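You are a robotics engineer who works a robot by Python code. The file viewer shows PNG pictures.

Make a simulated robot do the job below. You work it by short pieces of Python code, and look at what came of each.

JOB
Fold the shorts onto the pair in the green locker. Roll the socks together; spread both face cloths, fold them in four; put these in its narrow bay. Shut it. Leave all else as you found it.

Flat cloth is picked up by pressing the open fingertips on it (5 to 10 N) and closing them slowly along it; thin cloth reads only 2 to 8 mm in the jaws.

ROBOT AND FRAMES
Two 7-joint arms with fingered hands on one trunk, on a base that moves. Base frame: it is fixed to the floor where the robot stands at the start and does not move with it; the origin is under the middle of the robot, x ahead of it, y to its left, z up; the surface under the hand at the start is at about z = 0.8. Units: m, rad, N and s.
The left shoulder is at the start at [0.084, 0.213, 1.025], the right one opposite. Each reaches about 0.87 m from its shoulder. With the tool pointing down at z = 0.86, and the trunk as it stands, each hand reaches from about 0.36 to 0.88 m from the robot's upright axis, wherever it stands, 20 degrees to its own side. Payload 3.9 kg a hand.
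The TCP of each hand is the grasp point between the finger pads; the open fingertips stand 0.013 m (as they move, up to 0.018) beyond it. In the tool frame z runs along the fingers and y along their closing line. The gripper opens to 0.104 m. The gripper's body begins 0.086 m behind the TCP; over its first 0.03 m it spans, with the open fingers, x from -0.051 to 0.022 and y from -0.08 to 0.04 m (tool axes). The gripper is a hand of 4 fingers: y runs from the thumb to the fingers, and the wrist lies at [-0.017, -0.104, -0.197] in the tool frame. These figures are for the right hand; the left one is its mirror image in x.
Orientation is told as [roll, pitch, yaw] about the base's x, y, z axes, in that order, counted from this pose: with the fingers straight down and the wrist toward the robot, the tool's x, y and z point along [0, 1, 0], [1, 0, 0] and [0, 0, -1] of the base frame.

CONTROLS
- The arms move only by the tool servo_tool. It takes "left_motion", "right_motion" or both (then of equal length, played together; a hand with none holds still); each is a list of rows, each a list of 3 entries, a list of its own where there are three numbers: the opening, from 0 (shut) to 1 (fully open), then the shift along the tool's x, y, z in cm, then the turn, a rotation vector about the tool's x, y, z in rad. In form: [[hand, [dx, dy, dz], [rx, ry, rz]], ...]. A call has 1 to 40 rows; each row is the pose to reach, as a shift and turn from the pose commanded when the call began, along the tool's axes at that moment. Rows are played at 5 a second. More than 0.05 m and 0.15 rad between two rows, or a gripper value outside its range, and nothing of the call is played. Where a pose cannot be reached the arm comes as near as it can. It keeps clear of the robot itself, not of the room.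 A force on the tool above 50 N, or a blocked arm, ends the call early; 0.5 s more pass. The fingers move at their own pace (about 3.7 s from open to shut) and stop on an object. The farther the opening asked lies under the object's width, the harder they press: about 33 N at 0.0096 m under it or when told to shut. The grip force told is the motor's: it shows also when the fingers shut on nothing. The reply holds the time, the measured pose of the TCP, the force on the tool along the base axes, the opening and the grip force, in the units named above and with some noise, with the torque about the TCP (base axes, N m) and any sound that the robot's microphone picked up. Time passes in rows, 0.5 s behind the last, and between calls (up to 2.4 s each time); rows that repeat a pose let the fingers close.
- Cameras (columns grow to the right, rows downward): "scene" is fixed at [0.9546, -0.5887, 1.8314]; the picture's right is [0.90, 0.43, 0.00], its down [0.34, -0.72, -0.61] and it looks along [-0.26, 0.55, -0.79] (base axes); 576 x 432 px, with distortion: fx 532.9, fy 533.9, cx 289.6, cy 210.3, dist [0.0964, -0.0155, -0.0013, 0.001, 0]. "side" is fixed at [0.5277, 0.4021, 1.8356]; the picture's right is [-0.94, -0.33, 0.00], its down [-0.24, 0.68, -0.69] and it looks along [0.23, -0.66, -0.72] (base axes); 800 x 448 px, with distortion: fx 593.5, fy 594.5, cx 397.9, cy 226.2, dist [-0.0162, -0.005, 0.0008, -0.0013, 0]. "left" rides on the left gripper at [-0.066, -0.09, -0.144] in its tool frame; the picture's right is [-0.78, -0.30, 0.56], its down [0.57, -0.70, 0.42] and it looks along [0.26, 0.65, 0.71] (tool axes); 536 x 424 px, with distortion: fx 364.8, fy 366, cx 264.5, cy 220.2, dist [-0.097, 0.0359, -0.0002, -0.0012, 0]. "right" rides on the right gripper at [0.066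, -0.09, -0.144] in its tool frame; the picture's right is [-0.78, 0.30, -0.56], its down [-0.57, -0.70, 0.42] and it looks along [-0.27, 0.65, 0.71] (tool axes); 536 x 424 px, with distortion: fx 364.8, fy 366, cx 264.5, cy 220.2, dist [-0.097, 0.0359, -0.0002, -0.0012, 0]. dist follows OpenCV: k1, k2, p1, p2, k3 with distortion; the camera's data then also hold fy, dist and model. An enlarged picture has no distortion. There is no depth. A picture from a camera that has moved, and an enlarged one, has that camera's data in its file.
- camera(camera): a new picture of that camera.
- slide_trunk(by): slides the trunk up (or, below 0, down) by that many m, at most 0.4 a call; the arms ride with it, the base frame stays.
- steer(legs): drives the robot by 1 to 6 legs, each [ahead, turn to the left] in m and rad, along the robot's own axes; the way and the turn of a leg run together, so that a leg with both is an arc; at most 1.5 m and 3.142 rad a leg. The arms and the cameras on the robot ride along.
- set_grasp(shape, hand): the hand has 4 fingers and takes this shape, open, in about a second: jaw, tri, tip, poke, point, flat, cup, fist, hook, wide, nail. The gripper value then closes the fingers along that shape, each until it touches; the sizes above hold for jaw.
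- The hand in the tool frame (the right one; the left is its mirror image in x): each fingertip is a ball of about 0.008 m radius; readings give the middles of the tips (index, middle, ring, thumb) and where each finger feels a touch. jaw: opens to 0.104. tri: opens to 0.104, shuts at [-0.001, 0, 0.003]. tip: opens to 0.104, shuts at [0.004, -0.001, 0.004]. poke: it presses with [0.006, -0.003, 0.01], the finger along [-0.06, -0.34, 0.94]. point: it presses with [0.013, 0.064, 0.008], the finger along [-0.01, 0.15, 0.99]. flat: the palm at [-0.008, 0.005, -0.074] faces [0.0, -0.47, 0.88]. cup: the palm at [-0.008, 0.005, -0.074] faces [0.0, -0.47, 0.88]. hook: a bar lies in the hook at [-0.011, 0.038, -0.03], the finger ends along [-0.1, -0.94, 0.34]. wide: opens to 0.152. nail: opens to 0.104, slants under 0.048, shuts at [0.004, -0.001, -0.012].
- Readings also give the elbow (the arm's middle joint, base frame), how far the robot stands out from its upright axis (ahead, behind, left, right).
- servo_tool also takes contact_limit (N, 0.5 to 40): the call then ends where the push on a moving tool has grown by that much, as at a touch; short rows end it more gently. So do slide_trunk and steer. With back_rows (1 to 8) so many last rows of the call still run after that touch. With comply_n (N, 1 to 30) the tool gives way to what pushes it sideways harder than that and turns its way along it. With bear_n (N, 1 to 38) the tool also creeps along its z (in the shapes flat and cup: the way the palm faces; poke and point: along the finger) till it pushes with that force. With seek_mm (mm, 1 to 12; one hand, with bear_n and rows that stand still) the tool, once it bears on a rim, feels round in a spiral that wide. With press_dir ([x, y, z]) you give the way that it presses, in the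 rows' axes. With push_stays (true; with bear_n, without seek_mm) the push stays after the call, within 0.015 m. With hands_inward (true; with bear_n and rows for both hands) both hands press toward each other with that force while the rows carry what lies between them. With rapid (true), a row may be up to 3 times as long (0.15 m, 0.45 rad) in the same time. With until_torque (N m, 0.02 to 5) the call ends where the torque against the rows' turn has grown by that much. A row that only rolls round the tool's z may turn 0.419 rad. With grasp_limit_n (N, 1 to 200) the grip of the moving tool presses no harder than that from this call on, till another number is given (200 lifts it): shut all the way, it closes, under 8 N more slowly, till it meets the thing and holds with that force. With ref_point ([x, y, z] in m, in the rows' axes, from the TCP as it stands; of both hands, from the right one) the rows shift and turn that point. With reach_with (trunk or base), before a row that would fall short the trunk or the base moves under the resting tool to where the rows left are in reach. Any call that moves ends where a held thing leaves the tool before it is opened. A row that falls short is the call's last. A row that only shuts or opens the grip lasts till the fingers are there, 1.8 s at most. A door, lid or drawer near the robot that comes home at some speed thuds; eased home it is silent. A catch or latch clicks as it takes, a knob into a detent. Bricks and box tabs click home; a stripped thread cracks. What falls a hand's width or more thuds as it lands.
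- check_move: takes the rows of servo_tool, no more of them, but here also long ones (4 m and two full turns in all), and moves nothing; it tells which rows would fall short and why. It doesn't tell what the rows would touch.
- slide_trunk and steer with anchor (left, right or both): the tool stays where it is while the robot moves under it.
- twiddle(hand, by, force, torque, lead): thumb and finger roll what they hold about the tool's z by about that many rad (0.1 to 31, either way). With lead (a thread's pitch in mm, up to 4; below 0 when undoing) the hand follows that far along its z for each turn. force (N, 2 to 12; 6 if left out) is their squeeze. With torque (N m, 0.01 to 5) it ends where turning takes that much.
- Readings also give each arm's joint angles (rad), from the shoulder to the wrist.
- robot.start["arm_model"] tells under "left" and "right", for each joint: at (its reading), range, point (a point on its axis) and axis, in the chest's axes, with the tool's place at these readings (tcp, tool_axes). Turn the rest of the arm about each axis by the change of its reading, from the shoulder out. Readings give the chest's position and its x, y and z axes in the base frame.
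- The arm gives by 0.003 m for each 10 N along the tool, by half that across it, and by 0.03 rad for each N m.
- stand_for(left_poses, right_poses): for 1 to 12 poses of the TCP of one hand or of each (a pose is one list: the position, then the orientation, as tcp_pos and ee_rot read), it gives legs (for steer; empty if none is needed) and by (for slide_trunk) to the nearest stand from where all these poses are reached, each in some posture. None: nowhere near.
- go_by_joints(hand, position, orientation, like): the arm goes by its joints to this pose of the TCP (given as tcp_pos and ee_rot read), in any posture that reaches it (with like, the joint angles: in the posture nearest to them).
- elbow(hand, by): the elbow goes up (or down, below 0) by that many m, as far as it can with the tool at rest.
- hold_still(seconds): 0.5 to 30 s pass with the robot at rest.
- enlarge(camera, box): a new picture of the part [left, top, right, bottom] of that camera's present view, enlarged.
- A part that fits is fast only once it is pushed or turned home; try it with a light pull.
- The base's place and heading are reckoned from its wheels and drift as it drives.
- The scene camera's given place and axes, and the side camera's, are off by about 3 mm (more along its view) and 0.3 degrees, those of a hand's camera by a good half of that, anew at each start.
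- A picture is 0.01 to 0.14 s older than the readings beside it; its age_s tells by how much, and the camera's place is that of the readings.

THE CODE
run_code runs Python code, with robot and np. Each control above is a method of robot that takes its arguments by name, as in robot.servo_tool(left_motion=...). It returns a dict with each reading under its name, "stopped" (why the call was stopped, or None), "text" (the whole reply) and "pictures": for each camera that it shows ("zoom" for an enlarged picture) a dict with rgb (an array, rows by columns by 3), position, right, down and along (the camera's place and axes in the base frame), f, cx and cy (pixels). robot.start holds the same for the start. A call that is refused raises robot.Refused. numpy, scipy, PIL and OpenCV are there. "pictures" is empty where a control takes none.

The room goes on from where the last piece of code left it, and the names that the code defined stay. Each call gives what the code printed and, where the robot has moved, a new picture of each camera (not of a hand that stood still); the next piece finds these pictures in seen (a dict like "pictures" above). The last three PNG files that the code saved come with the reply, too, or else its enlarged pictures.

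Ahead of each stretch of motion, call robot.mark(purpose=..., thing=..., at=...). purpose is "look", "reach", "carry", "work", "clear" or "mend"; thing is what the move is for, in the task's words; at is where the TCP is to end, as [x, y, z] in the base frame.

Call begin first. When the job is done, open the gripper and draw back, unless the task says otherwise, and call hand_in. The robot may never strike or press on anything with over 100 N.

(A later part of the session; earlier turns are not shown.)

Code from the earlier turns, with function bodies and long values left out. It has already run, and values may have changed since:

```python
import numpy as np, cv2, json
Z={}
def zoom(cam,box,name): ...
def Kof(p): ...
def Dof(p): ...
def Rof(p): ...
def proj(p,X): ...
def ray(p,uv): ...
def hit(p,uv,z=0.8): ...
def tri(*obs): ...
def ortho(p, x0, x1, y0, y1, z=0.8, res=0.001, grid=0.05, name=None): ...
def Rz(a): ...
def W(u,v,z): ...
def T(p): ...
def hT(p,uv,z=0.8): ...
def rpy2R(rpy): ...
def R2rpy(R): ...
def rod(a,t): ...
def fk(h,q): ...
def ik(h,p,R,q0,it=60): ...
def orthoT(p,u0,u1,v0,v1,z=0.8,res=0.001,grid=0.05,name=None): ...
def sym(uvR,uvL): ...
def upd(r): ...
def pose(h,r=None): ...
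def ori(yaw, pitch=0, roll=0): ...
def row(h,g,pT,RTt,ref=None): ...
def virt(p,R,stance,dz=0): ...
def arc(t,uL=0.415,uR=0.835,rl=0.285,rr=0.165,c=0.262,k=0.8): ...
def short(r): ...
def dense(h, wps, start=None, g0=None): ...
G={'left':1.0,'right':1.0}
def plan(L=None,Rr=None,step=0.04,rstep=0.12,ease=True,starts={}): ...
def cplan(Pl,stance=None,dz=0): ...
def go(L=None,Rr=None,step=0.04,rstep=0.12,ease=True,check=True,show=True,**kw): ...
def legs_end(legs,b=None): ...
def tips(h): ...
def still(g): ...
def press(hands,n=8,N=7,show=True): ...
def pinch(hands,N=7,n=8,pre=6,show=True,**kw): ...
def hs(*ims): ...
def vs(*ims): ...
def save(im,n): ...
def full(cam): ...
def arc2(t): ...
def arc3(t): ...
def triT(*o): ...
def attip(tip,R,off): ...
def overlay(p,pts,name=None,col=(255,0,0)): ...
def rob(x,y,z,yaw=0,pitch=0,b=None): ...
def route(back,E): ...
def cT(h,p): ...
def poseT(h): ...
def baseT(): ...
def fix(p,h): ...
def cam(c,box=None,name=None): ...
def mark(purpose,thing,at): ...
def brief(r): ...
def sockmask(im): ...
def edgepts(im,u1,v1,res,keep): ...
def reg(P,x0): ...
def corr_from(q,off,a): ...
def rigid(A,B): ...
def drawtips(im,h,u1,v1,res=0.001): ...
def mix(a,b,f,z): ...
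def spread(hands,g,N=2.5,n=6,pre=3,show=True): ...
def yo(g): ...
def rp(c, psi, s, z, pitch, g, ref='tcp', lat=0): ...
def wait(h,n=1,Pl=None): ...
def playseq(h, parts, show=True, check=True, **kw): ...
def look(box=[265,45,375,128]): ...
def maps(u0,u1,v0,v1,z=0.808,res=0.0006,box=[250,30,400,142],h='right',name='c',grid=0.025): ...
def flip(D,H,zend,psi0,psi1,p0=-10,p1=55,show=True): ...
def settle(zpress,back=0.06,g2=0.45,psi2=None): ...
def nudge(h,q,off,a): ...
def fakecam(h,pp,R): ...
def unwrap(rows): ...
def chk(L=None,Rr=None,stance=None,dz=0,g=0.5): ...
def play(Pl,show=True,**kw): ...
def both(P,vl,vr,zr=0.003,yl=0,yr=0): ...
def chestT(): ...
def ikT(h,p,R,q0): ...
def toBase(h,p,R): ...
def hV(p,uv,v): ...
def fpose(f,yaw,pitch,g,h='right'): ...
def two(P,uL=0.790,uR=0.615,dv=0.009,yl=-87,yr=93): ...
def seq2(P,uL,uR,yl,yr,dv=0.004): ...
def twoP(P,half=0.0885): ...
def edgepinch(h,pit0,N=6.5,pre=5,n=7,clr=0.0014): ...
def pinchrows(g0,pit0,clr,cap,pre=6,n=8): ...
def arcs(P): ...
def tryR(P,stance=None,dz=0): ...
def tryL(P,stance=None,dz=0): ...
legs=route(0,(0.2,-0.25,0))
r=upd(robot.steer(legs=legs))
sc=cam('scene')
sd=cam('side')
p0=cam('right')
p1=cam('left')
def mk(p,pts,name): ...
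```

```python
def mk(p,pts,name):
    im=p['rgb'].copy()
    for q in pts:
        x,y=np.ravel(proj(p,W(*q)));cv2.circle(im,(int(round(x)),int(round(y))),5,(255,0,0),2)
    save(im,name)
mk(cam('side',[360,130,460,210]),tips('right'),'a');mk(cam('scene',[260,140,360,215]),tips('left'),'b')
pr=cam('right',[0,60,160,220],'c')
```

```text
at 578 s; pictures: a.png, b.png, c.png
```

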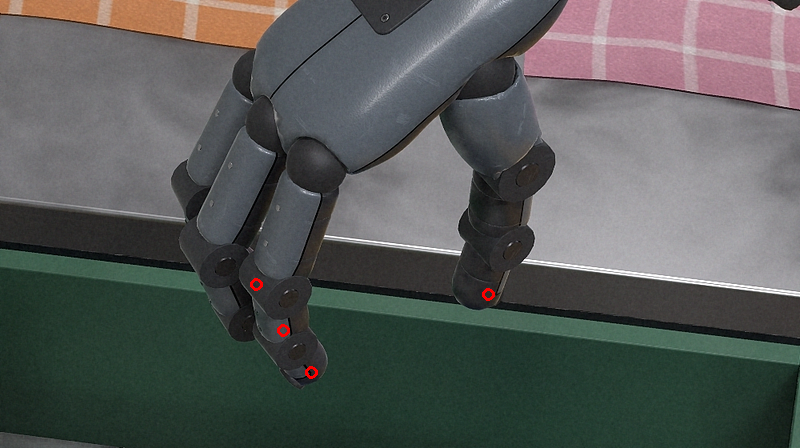

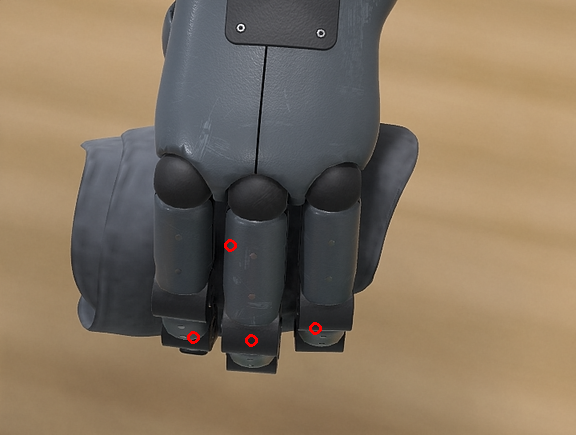

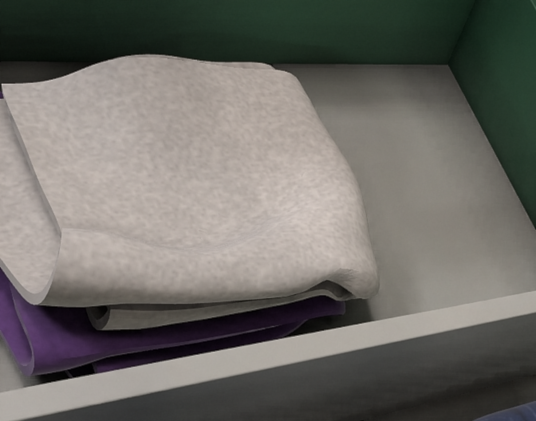

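```python
mark('mend','white face cloth, pleat in its lower layers',[0.785,-0.19,0.85])
def fR(u,z,g,pit=35,v=-0.19,yaw=0): return fpose([u,v,z+0.004],yaw,pit,g)
Rw=[(np.array([0.76,-0.33,1.04]),ori(18,15),0.5),fR(0.833,0.93,0.5,32,-0.2,3),fR(0.835,0.87,0.5)]
Lw=[(np.array([0.70,-0.02,1.05]),ori(-80),0.52),(np.array([0.72,0.06,1.05]),ori(-82),0.52),(np.array([0.725,0.07,1.05]),ori(-82),0.52)]
r=go(L=Lw,Rr=Rw,step=0.028,rstep=0.1)
pr=cam('right');b=drawtips(orthoT(pr,0.70,0.94,-0.32,-0.08,z=0.848,res=0.0005,grid=0.025),'right',0.94,-0.08,0.0005);save(b,'a');sd=cam('side',[270,310,450,440],'b');print(np.round(tips('right'),3))
```

```text
t=581.4 stopped=None
L uvz [0.725  0.0696 1.0499] rpy [  0.   -0.1 -82. ] F [ 0.1  1.  -0.6] w 0.0258 gf 0.8 elbow [0.38 0.2  1.25]
R uvz [ 0.8101 -0.1904  0.8965] rpy [ 0.1 34.7  0.1] F [0.2 0.9 0.7] w 0.0492 gf 0.0 elbow [ 0.56 -0.43  1.09]
base 0.188 -0.260 -0.4 chest z 1.113
[[ 0.835 -0.18   0.874]
 [ 0.836 -0.201  0.874]
 [ 0.838 -0.222  0.876]
 [ 0.779 -0.19   0.914]]
at 581 s; pictures: scene, right, left, side, a.png, b.png
```

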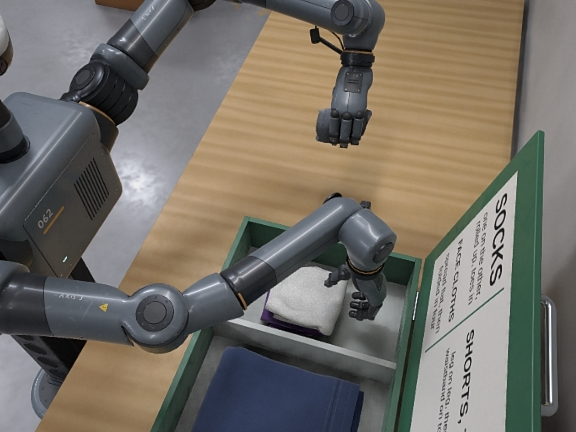

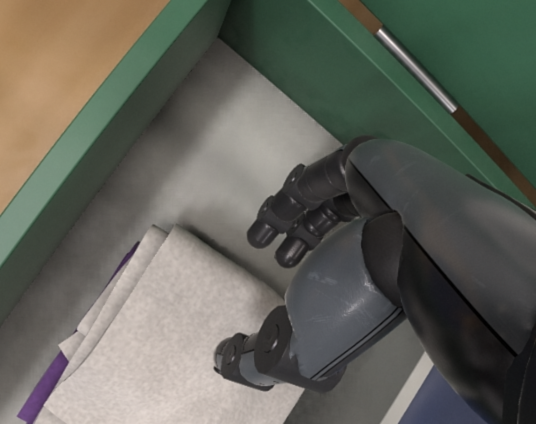

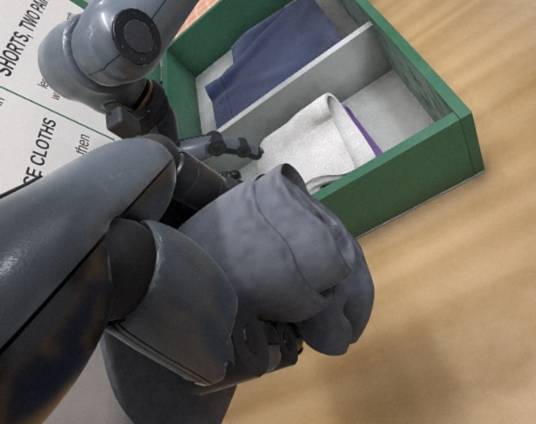

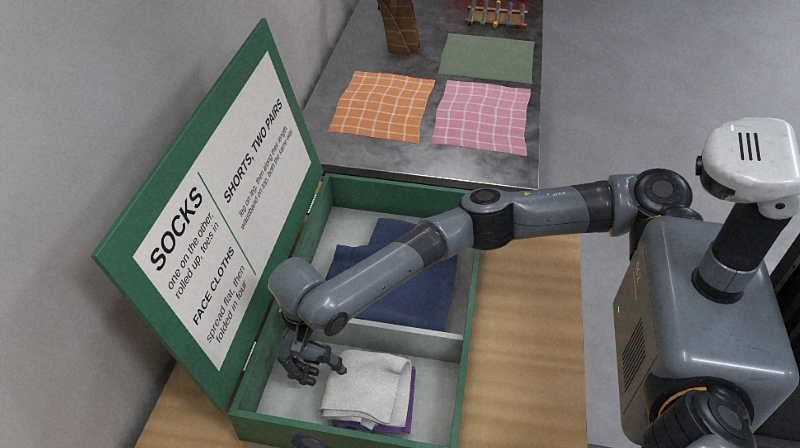

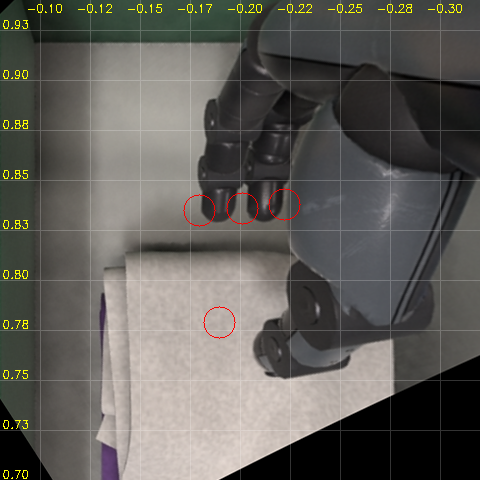

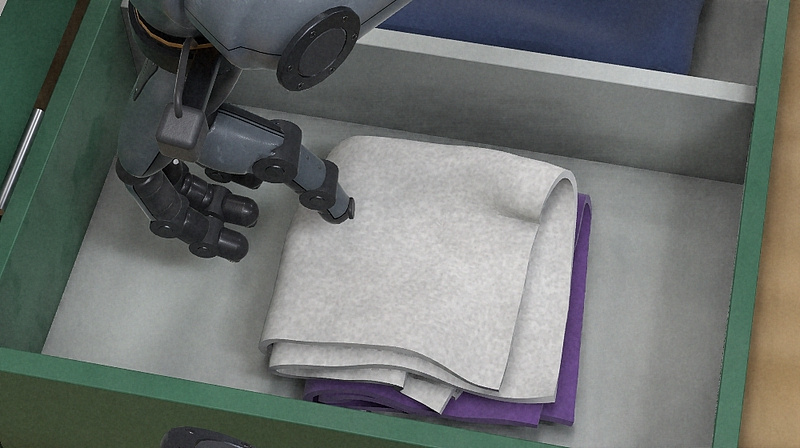

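```python
r=go(Rr=[fR(0.833,0.84,0.5),fR(0.829,0.826,0.5),fR(0.807,0.825,0.47)],step=0.01,contact_limit=4)
sd=cam('side',[290,335,430,435],'b');pr=cam('right',[90,160,370,424],'a');print(np.round(tips('right'),3))
```

```text
t=584.7 stopped=None
L uvz [0.7249 0.0696 1.05  ] rpy [  0.1  -0.1 -82. ] F [ 0.2  0.9 -0.5] w 0.0258 gf 1.1 elbow [0.38 0.2  1.25]
R uvz [ 0.7826 -0.1902  0.8512] rpy [-0.1 35.2  0. ] F [0.4 0.6 0.6] w 0.0498 gf 0.0 elbow [ 0.56 -0.45  1.06]
base 0.188 -0.260 -0.4 chest z 1.111
[[ 0.806 -0.18   0.83 ]
 [ 0.807 -0.201  0.829]
 [ 0.809 -0.222  0.831]
 [ 0.754 -0.19   0.868]]
at 585 s; pictures: scene, right, side, b.png, a.png
```

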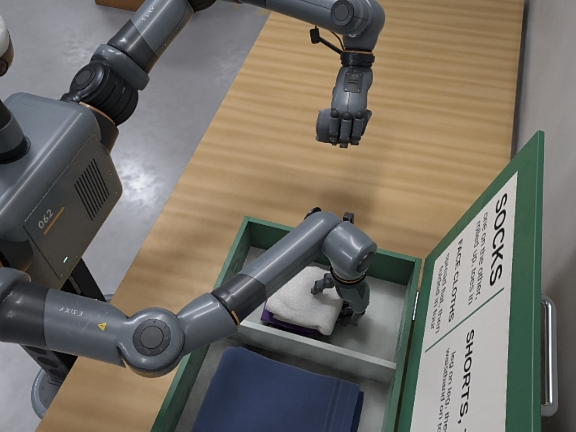

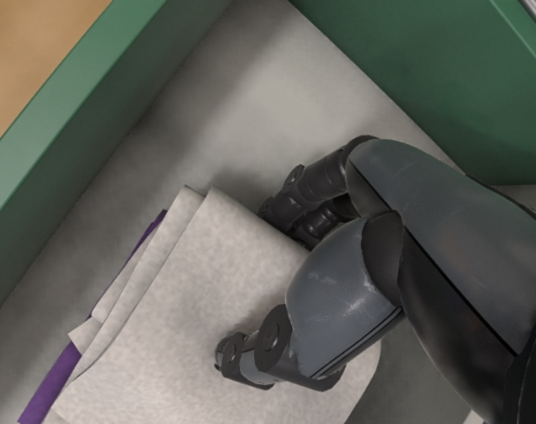

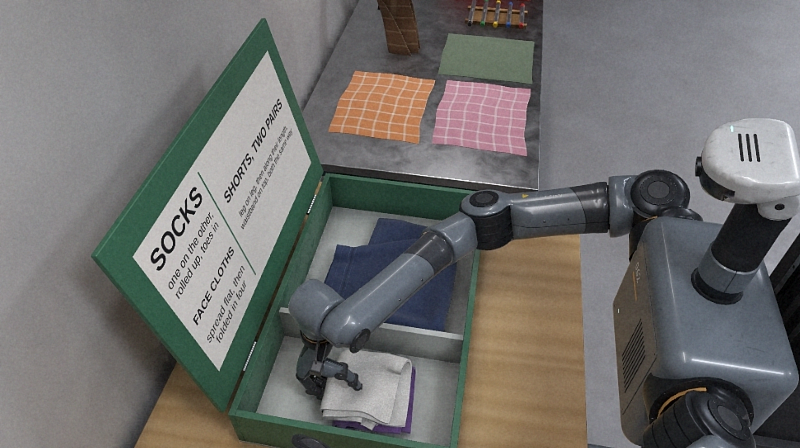

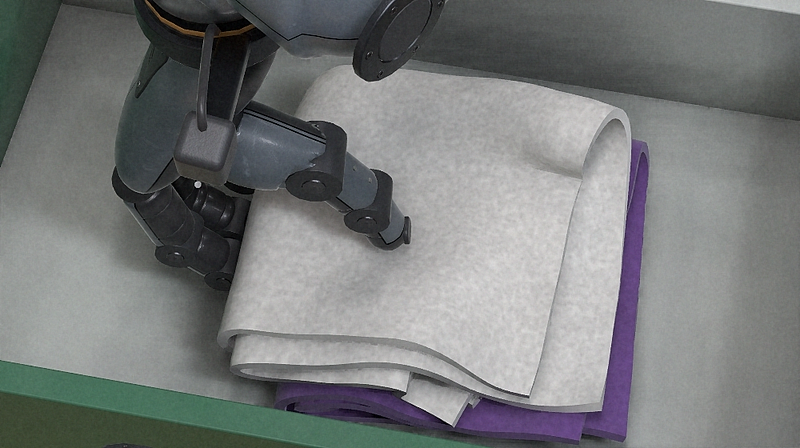

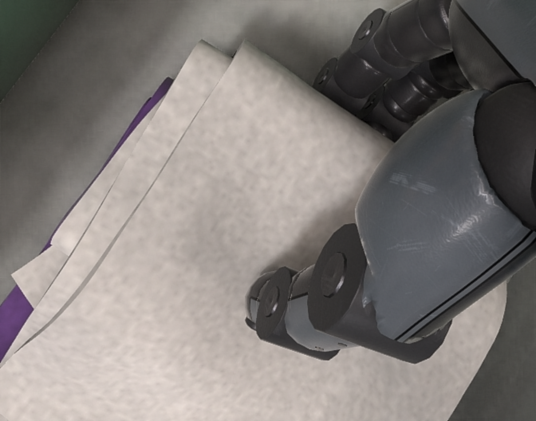

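```python
Pl={'right':[fR(0.805,0.831,0.39),fR(0.803,0.837,0.31),fR(0.801,0.843,0.23),fR(0.799,0.849,0.15),fR(0.797,0.854,0.07),fR(0.797,0.857,0.0),fR(0.797,0.857,0.0),fR(0.797,0.857,0.0)]}
r=play(Pl,grasp_limit_n=12)
if not r['stopped']:
    r=go(Rr=[(np.array([0.792,-0.19,0.885]),ori(0,35),0),(np.array([0.785,-0.19,0.905]),ori(0,35),0)],step=0.008)
sd=cam('side',[290,335,430,435],'b');pr=cam('right',[20,160,370,424],'a')
```

```text
t=586.8 stopped=None
L uvz [0.7249 0.0696 1.05  ] rpy [  0.1  -0.1 -82. ] F [ 0.1  1.  -0.4] w 0.0258 gf 0.5 elbow [0.38 0.2  1.25]
R uvz [ 0.7925 -0.1902  0.8694] rpy [-0.1 35.2  0. ] F [0.  0.8 0.6] w 0.0177 gf 11.7 elbow [ 0.56 -0.45  1.08]
base 0.188 -0.260 -0.4 chest z 1.111
t=588.7 stopped=None
L uvz [0.7249 0.0696 1.05  ] rpy [  0.1  -0.1 -82. ] F [ 0.1  1.  -0.5] w 0.0258 gf 0.8 elbow [0.38 0.2  1.25]
R uvz [ 0.7847 -0.1904  0.9049] rpy [ 0.  34.8 -0.4] F [0.3 0.6 0.3] w 0.0117 gf 11.7 elbow [ 0.56 -0.46  1.09]
base 0.188 -0.260 -0.4 chest z 1.111
at 589 s; pictures: scene, right, side, b.png, a.png
```

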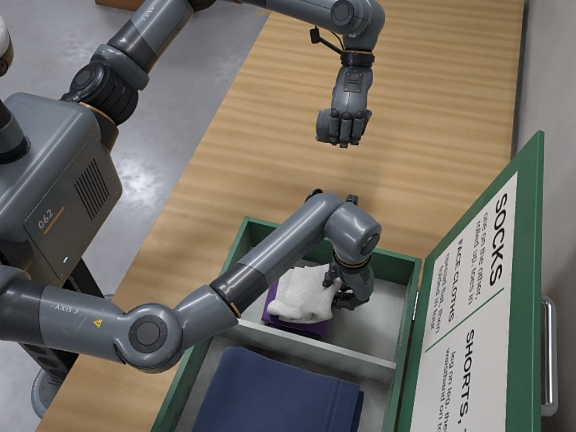

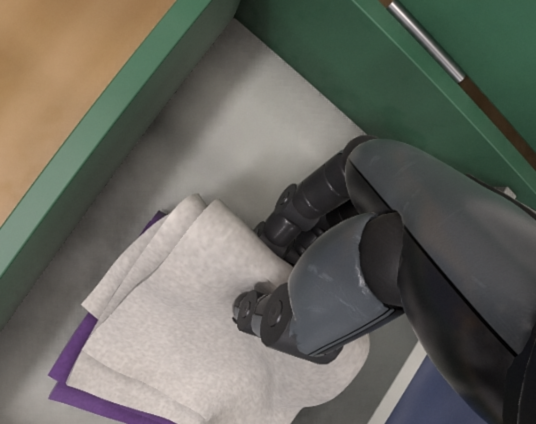

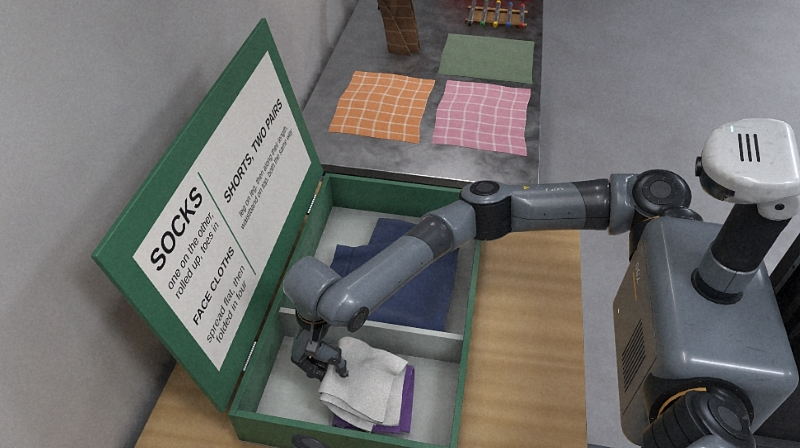

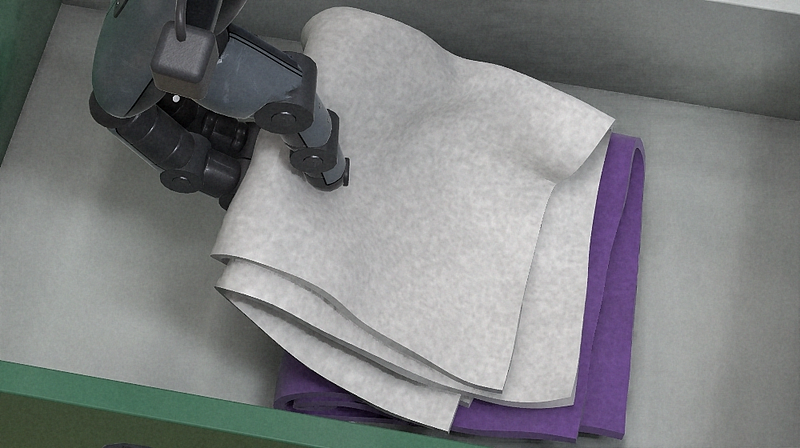

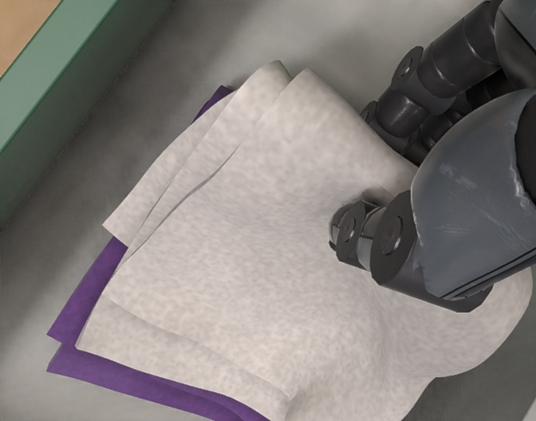

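```python
r=go(Rr=[(np.array([0.772,-0.191,0.935]),ori(0,38),0),(np.array([0.752,-0.192,0.948]),ori(0,42),0),(np.array([0.738,-0.192,0.936]),ori(0,44),0)],step=0.012,rstep=0.07)
sd=cam('side',[310,325,450,435],'b');pr=cam('right',[20,160,370,424],'a')
```

```text
t=591.0 stopped=None
L uvz [0.725  0.0696 1.0499] rpy [  0.1  -0.1 -82. ] F [-0.5  0.8 -0.5] w 0.0258 gf 1.1 elbow [0.38 0.2  1.25]
R uvz [ 0.7378 -0.1923  0.9359] rpy [ 0.  43.9  0.3] F [0.5 0.9 0.4] w 0.0117 gf 11.9 elbow [ 0.57 -0.47  1.1 ]
base 0.188 -0.260 -0.4 chest z 1.113
at 591 s; pictures: scene, right, side, b.png, a.png
```

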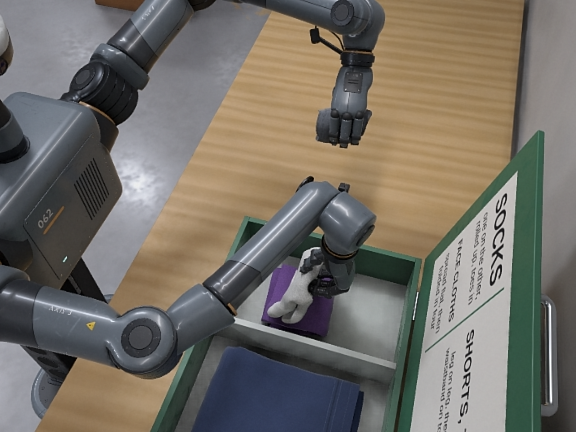

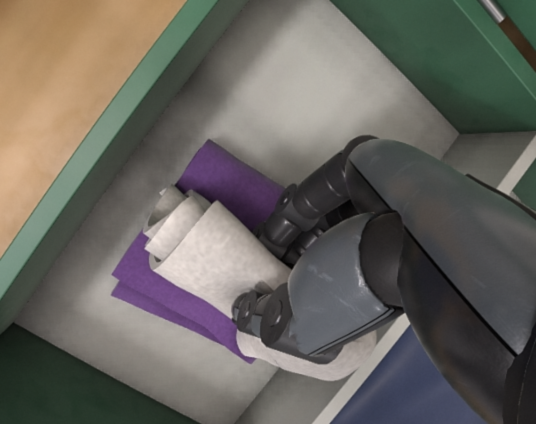

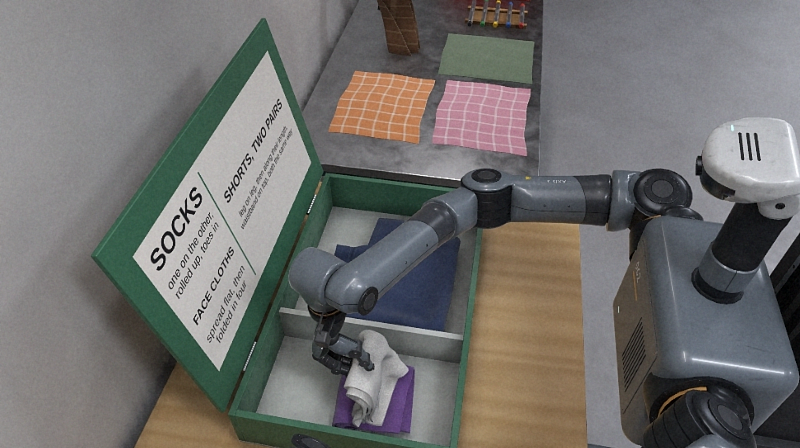

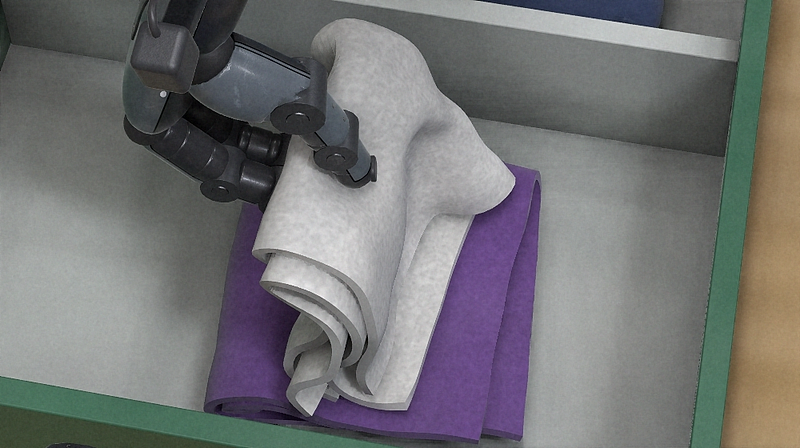

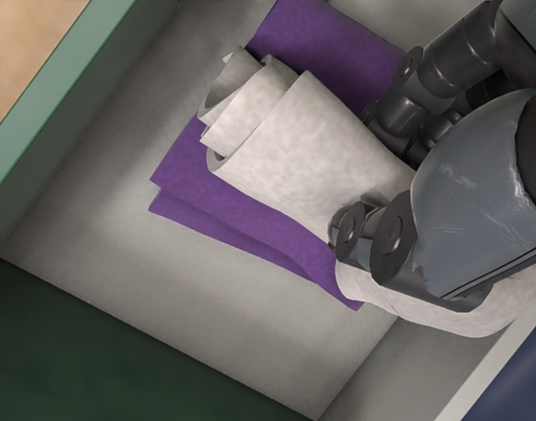

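```python
sd=Z['b'];pr=Z['a'];sz=cam('scene',[250,235,360,345],'c')
print('L2',triT((sd,(310,413)),(pr,(224,55))))
print('L3 on purple',np.round(hT(sd,(406,408),0.838),3),np.round(hT(sd,(470,217),0.838),3))
print('purple corners',np.round(hT(sd,(480,441),0.832),3),np.round(hT(sd,(521,437),0.824),3),np.round(hT(sd,(206,407),0.824),3))
```

```text
L2 (array([ 0.7374, -0.1267,  0.8457]), array([0.0022, 0.0022]))
L3 on purple [ 0.696 -0.141  0.838] [ 0.686 -0.237  0.838]
purple corners [ 0.663 -0.135  0.832] [ 0.646 -0.144  0.824] [ 0.785 -0.132  0.824]
at 591 s; pictures: c.png
```

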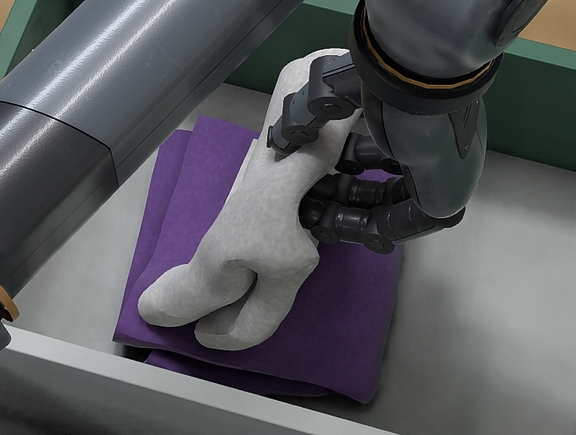

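```python
r=go(Rr=[(np.array([0.732,-0.193,0.965]),ori(0,44),0),(np.array([0.712,-0.194,0.984]),ori(0,44),0),(np.array([0.678,-0.195,0.98]),ori(0,44),0),(np.array([0.667,-0.195,0.958]),ori(0,44),0),(np.array([0.688,-0.195,0.93]),ori(0,44),0)],step=0.014,rstep=0.07)
sd=cam('side',[330,325,470,435],'b');sz=cam('scene',[230,225,350,345],'a')
```

```text
t=594.1 stopped=None
L uvz [0.725  0.0697 1.05  ] rpy [  0.1  -0.1 -82. ] F [-0.5  0.7 -0.4] w 0.0258 gf 0.8 elbow [0.38 0.2  1.25]
R uvz [ 0.6882 -0.1943  0.9302] rpy [-0.  44.  -0.3] F [0.4 0.6 0.7] w 0.0117 gf 12.3 elbow [ 0.56 -0.51  1.12]
base 0.188 -0.260 -0.4 chest z 1.113
at 594 s; pictures: scene, right, side, b.png, a.png
```

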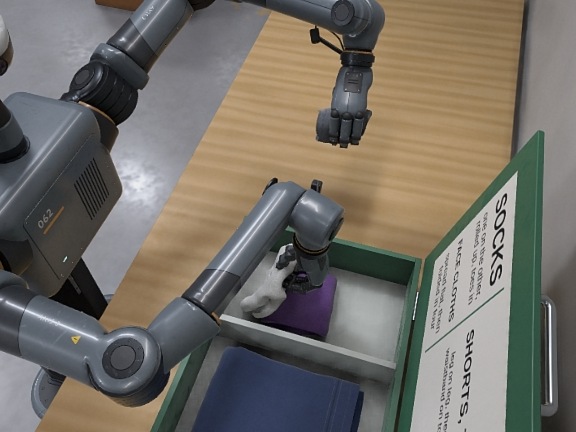

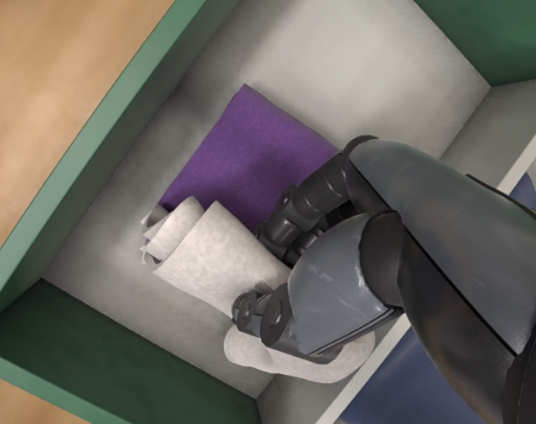

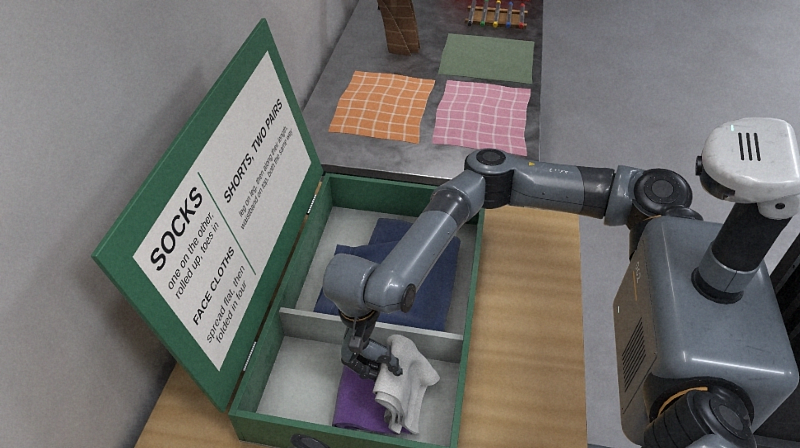

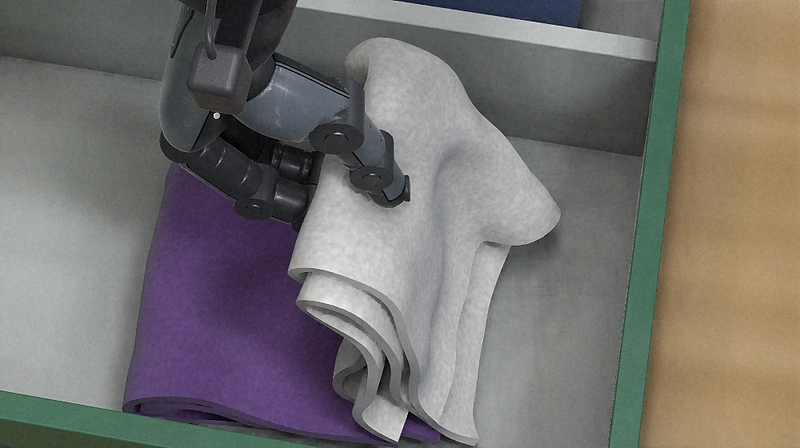

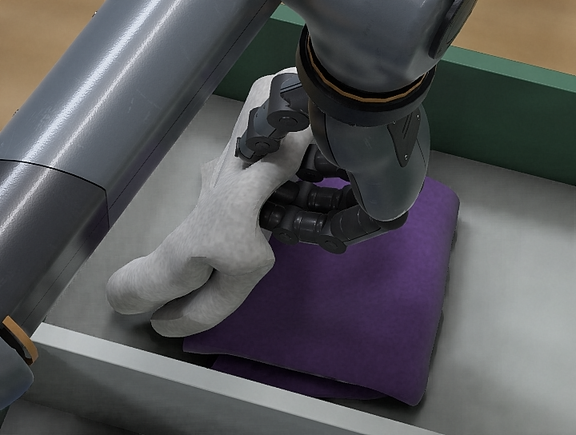

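```python
r=go(Rr=[(np.array([0.722,-0.195,0.906]),ori(0,43),0),(np.array([0.752,-0.195,0.884]),ori(0,41),0),(np.array([0.773,-0.195,0.871]),ori(0,39),0)],step=0.012,rstep=0.07)
sd=cam('side',[305,335,445,440],'b');sz=cam('scene',[240,235,360,345],'a')
```

```text
t=597.1 stopped=None
L uvz [0.7249 0.0697 1.0499] rpy [  0.1  -0.1 -82. ] F [-0.1  0.8 -0.7] w 0.0258 gf 0.2 elbow [0.38 0.2  1.25]
R uvz [ 0.7725 -0.1942  0.8706] rpy [ 0.3 39.5  0.4] F [0.1 0.4 0.7] w 0.0117 gf 11.8 elbow [ 0.56 -0.46  1.1 ]
base 0.188 -0.260 -0.4 chest z 1.113
at 597 s; pictures: scene, right, side, b.png, a.png
```

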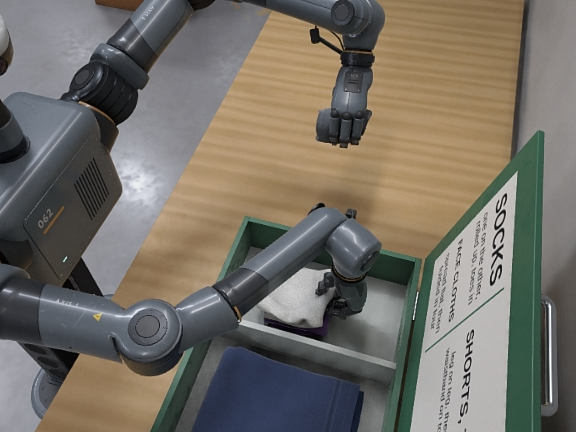

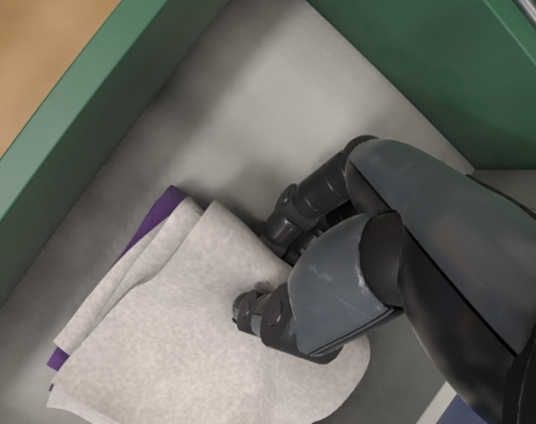

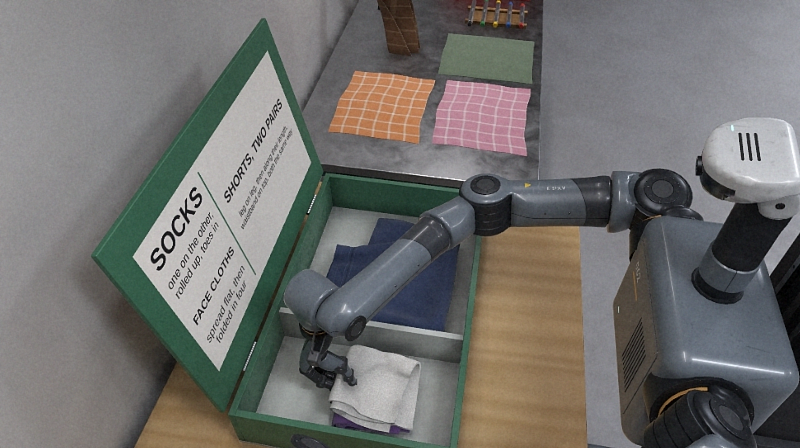

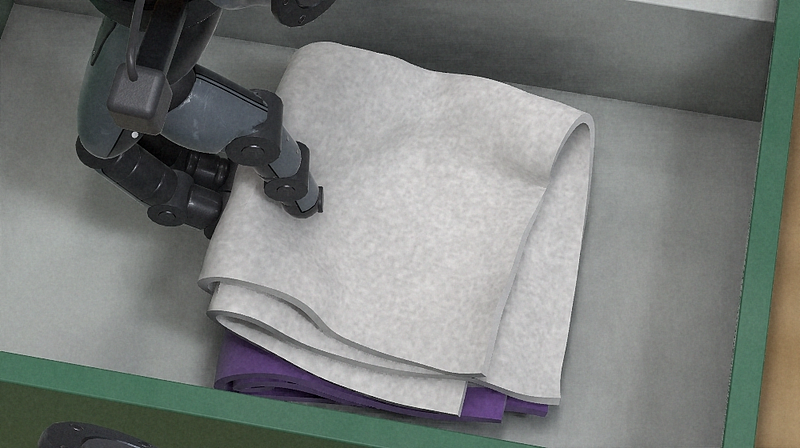

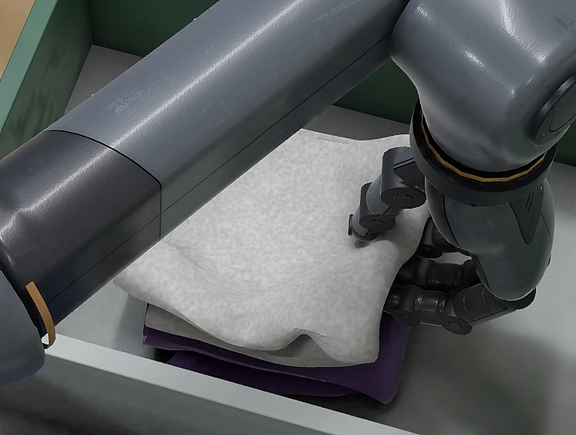

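```python
mark('clear','white face cloth',[0.72,-0.45,1.08])
v_=-0.195
Pl={'right':[fR(0.778,0.857,0.14,39,v_),fR(0.781,0.855,0.24,39,v_),fR(0.789,0.852,0.34,38,v_),fR(0.802,0.849,0.42,36,v_),fR(0.817,0.848,0.46,33,v_),fR(0.828,0.855,0.5,30,v_),fR(0.832,0.875,0.5,26,v_)]}
r=play(Pl,show=False,grasp_limit_n=200)
if not r['stopped']:
    r=go(Rr=[(np.array([0.795,-0.205,0.96]),ori(2,18),0.5),(np.array([0.765,-0.32,1.04]),ori(10,8),0.5),(np.array([0.72,-0.45,1.08]),ori(20,0),0.5)],step=0.035,rstep=0.11)
sd=cam('side',[305,335,445,440],'b');sz=cam('scene',[240,235,360,345],'a')
```

```text
t=602.2 stopped=None
L uvz [0.7246 0.0692 1.0502] rpy [  0.1  -0.1 -82. ] F [-0.4  1.  -0.3] w 0.0258 gf 1.0 elbow [0.38 0.2  1.25]
R uvz [ 0.7189 -0.4511  1.0785] rpy [ 0.2 -0.2 19.7] F [-0.2  0.2  0.4] w 0.0498 gf 0.1 elbow [ 0.38 -0.74  1.19]
base 0.188 -0.260 -0.4 chest z 1.112
at 602 s; pictures: scene, right, side, b.png, a.png
```

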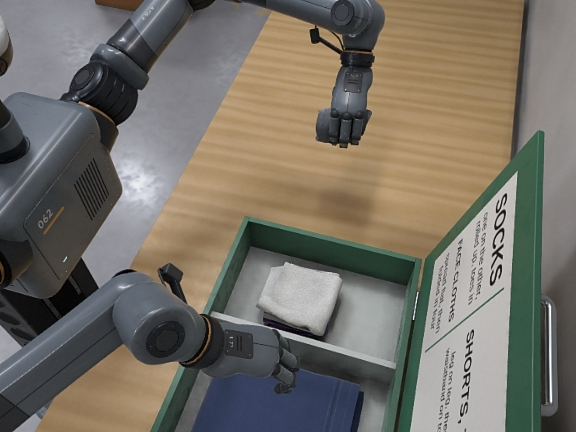

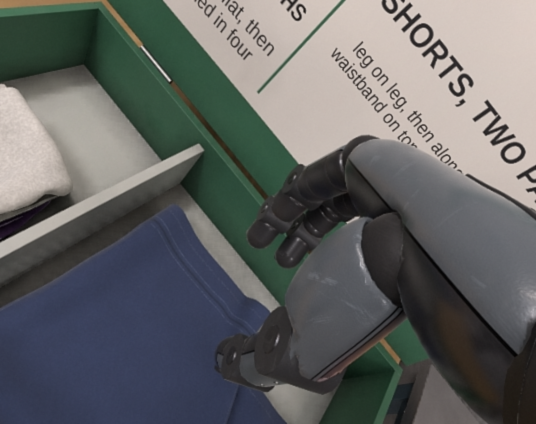

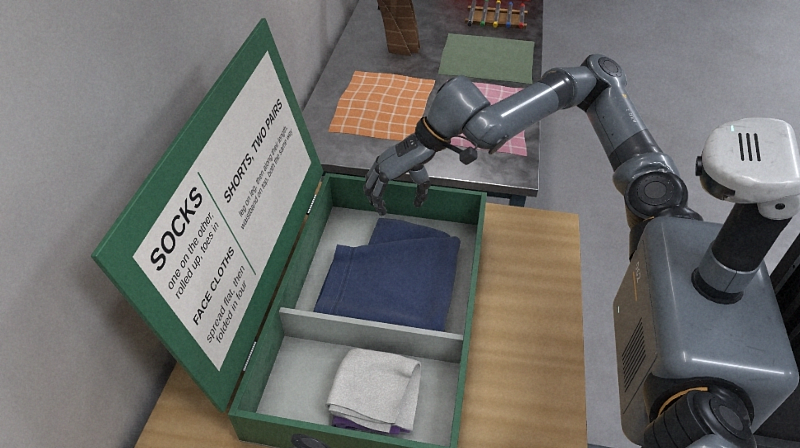

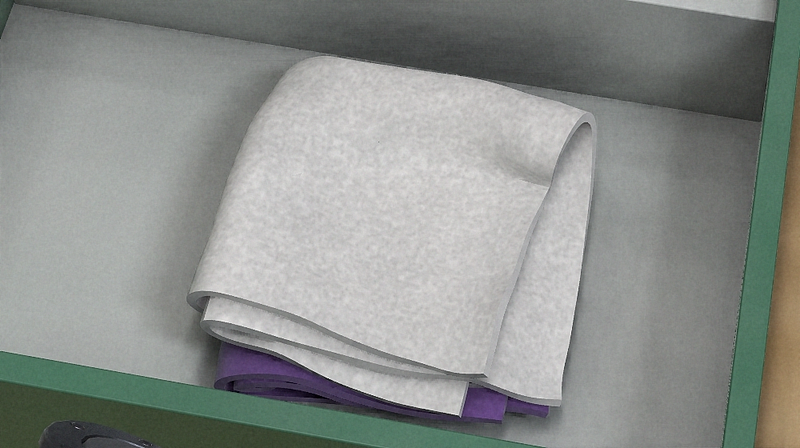

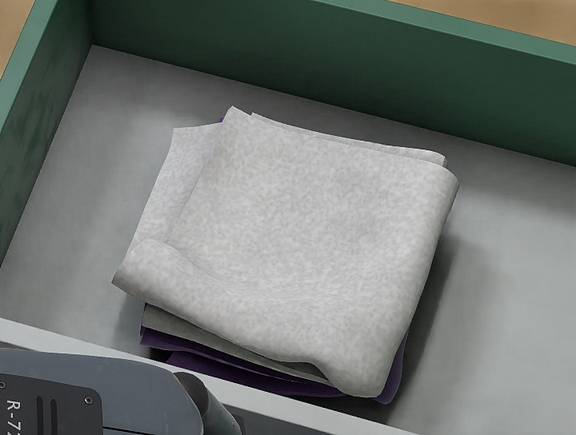

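```python
mark('carry','sock roll to the narrow bay',[0.862,-0.205,0.826])
r=go(L=[(np.array([0.80,-0.08,1.035]),ori(-81),0.52),(np.array([0.855,-0.19,0.98]),ori(-80),0.52),(np.array([0.861,-0.205,0.915]),ori(-80),0.52),(np.array([0.861,-0.205,0.875]),ori(-80),0.52)],step=0.026)
sd=cam('side',[235,310,415,445],'b');sz=cam('scene',[290,235,430,375],'a')
```

```text
t=606.2 stopped=None
L uvz [ 0.8604 -0.2048  0.8738] rpy [  0.    0.  -80.1] F [-0.5  0.6 -0.4] w 0.0258 gf 0.2 elbow [0.55 0.04 1.18]
R uvz [ 0.7195 -0.4507  1.0783] rpy [ 0.3 -0.1 19.7] F [-0.2  0.6  0.1] w 0.0498 gf 0.0 elbow [ 0.38 -0.74  1.19]
base 0.188 -0.260 -0.4 chest z 1.113
at 606 s; pictures: scene, left, side, b.png, a.png
```

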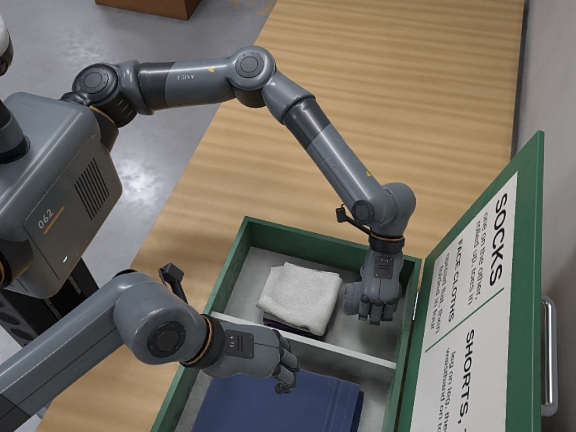

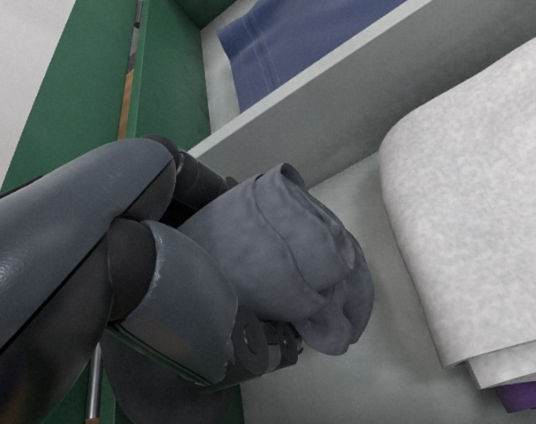

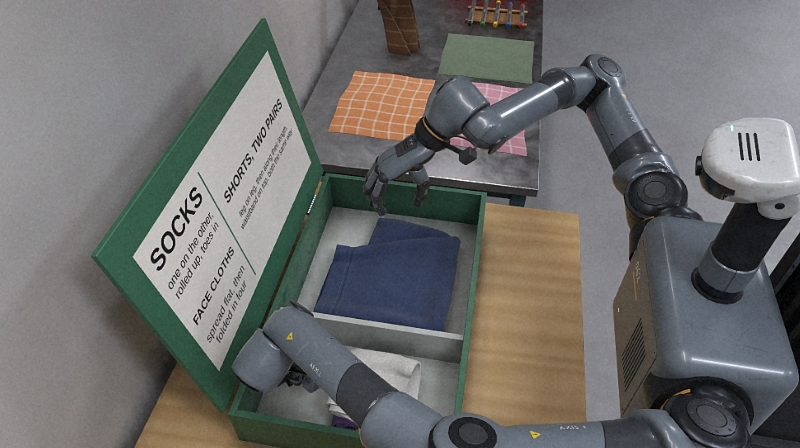

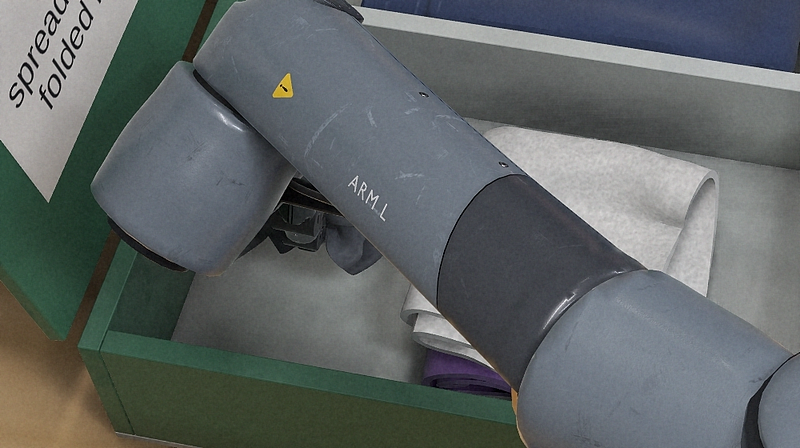

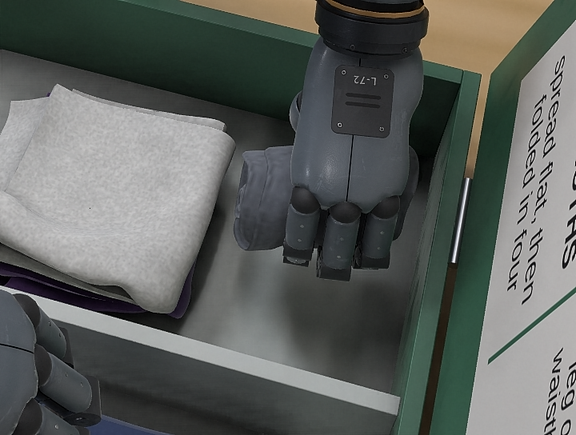

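```python
r=go(L=[(np.array([0.862,-0.205,0.845]),ori(-80),0.52),(np.array([0.862,-0.205,0.828]),ori(-80),0.52)],step=0.01,contact_limit=3)
mark('clear','sock roll',[0.85,-0.19,0.98])
rows=[still(g) for g in (0.58,0.64,0.70,0.76,0.82,0.88,0.94,1.0,1.0)]
r=upd(robot.servo_tool(left_motion=rows));G['left']=1.0;brief(r)
pl=cam('left',[190,150,480,424],'b');sz=cam('scene',[320,255,420,355],'a')
```

```text
t=608.6 stopped=None
L uvz [ 0.8616 -0.205   0.8288] rpy [  0.    0.  -80.1] F [-0.1  1.1 -0.4] w 0.0258 gf 0.4 elbow [0.56 0.03 1.15]
R uvz [ 0.7191 -0.4508  1.0784] rpy [ 0.3 -0.1 19.7] F [-0.2  0.5  0.1] w 0.0498 gf 0.0 elbow [ 0.38 -0.74  1.19]
base 0.188 -0.260 -0.4 chest z 1.112
t=613.0 stopped=None
L uvz [ 0.8618 -0.2051  0.8286] rpy [  0.    0.  -80.1] F [-0.2  1.2 -0.3] w 0.0942 gf 0.2 elbow [0.56 0.03 1.15]
R uvz [ 0.7191 -0.4508  1.0784] rpy [ 0.3 -0.1 19.7] F [-0.3  0.7  0. ] w 0.0498 gf 0.1 elbow [ 0.38 -0.74  1.19]
base 0.188 -0.260 -0.4 chest z 1.112
at 613 s; pictures: scene, left, side, b.png, a.png
```

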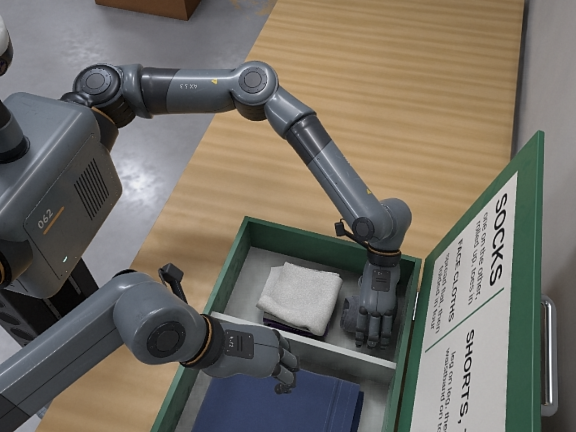

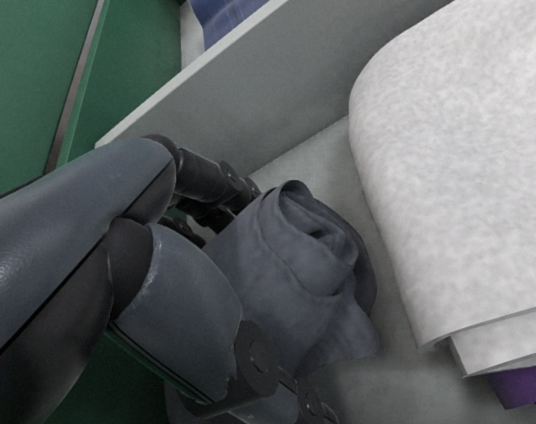

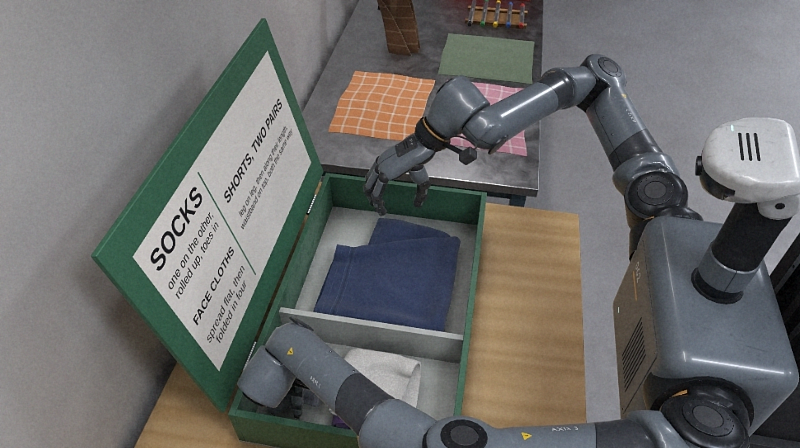

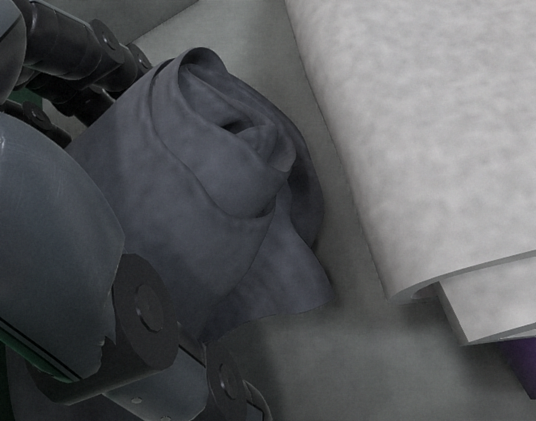

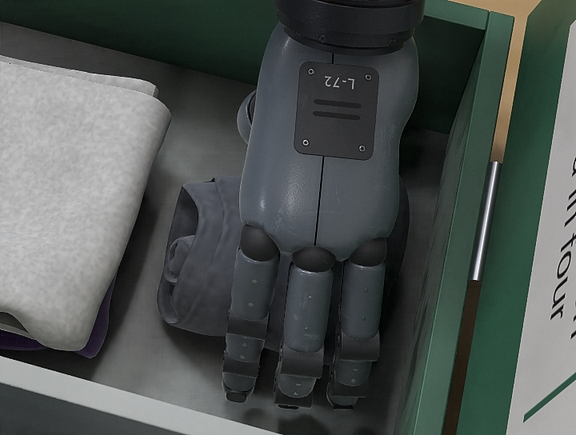

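```python
r=go(L=[(np.array([0.862,-0.205,0.87]),ori(-80),1.0),(np.array([0.858,-0.20,0.93]),ori(-79),1.0),(np.array([0.84,-0.17,1.03]),ori(-66,-4),0.9)],step=0.022,rstep=0.1)
pl=cam('left',None,'b');sz=cam('scene',[320,265,420,365],'a');pr=cam('right',[20,30,200,200],'c')
```

```text
t=617.8 stopped=None
L uvz [ 0.8404 -0.1704  1.0301] rpy [ -0.2  -3.7 -66. ] F [-0.1  0.6 -0.1] w 0.0933 gf 0.0 elbow [0.5  0.1  1.27]
R uvz [ 0.719  -0.4507  1.0785] rpy [ 0.3 -0.1 19.7] F [-0.2  0.3  0.6] w 0.0498 gf 0.1 elbow [ 0.38 -0.74  1.19]
base 0.188 -0.260 -0.4 chest z 1.112
at 618 s; pictures: scene, left, side, b.png, a.png, c.png
```

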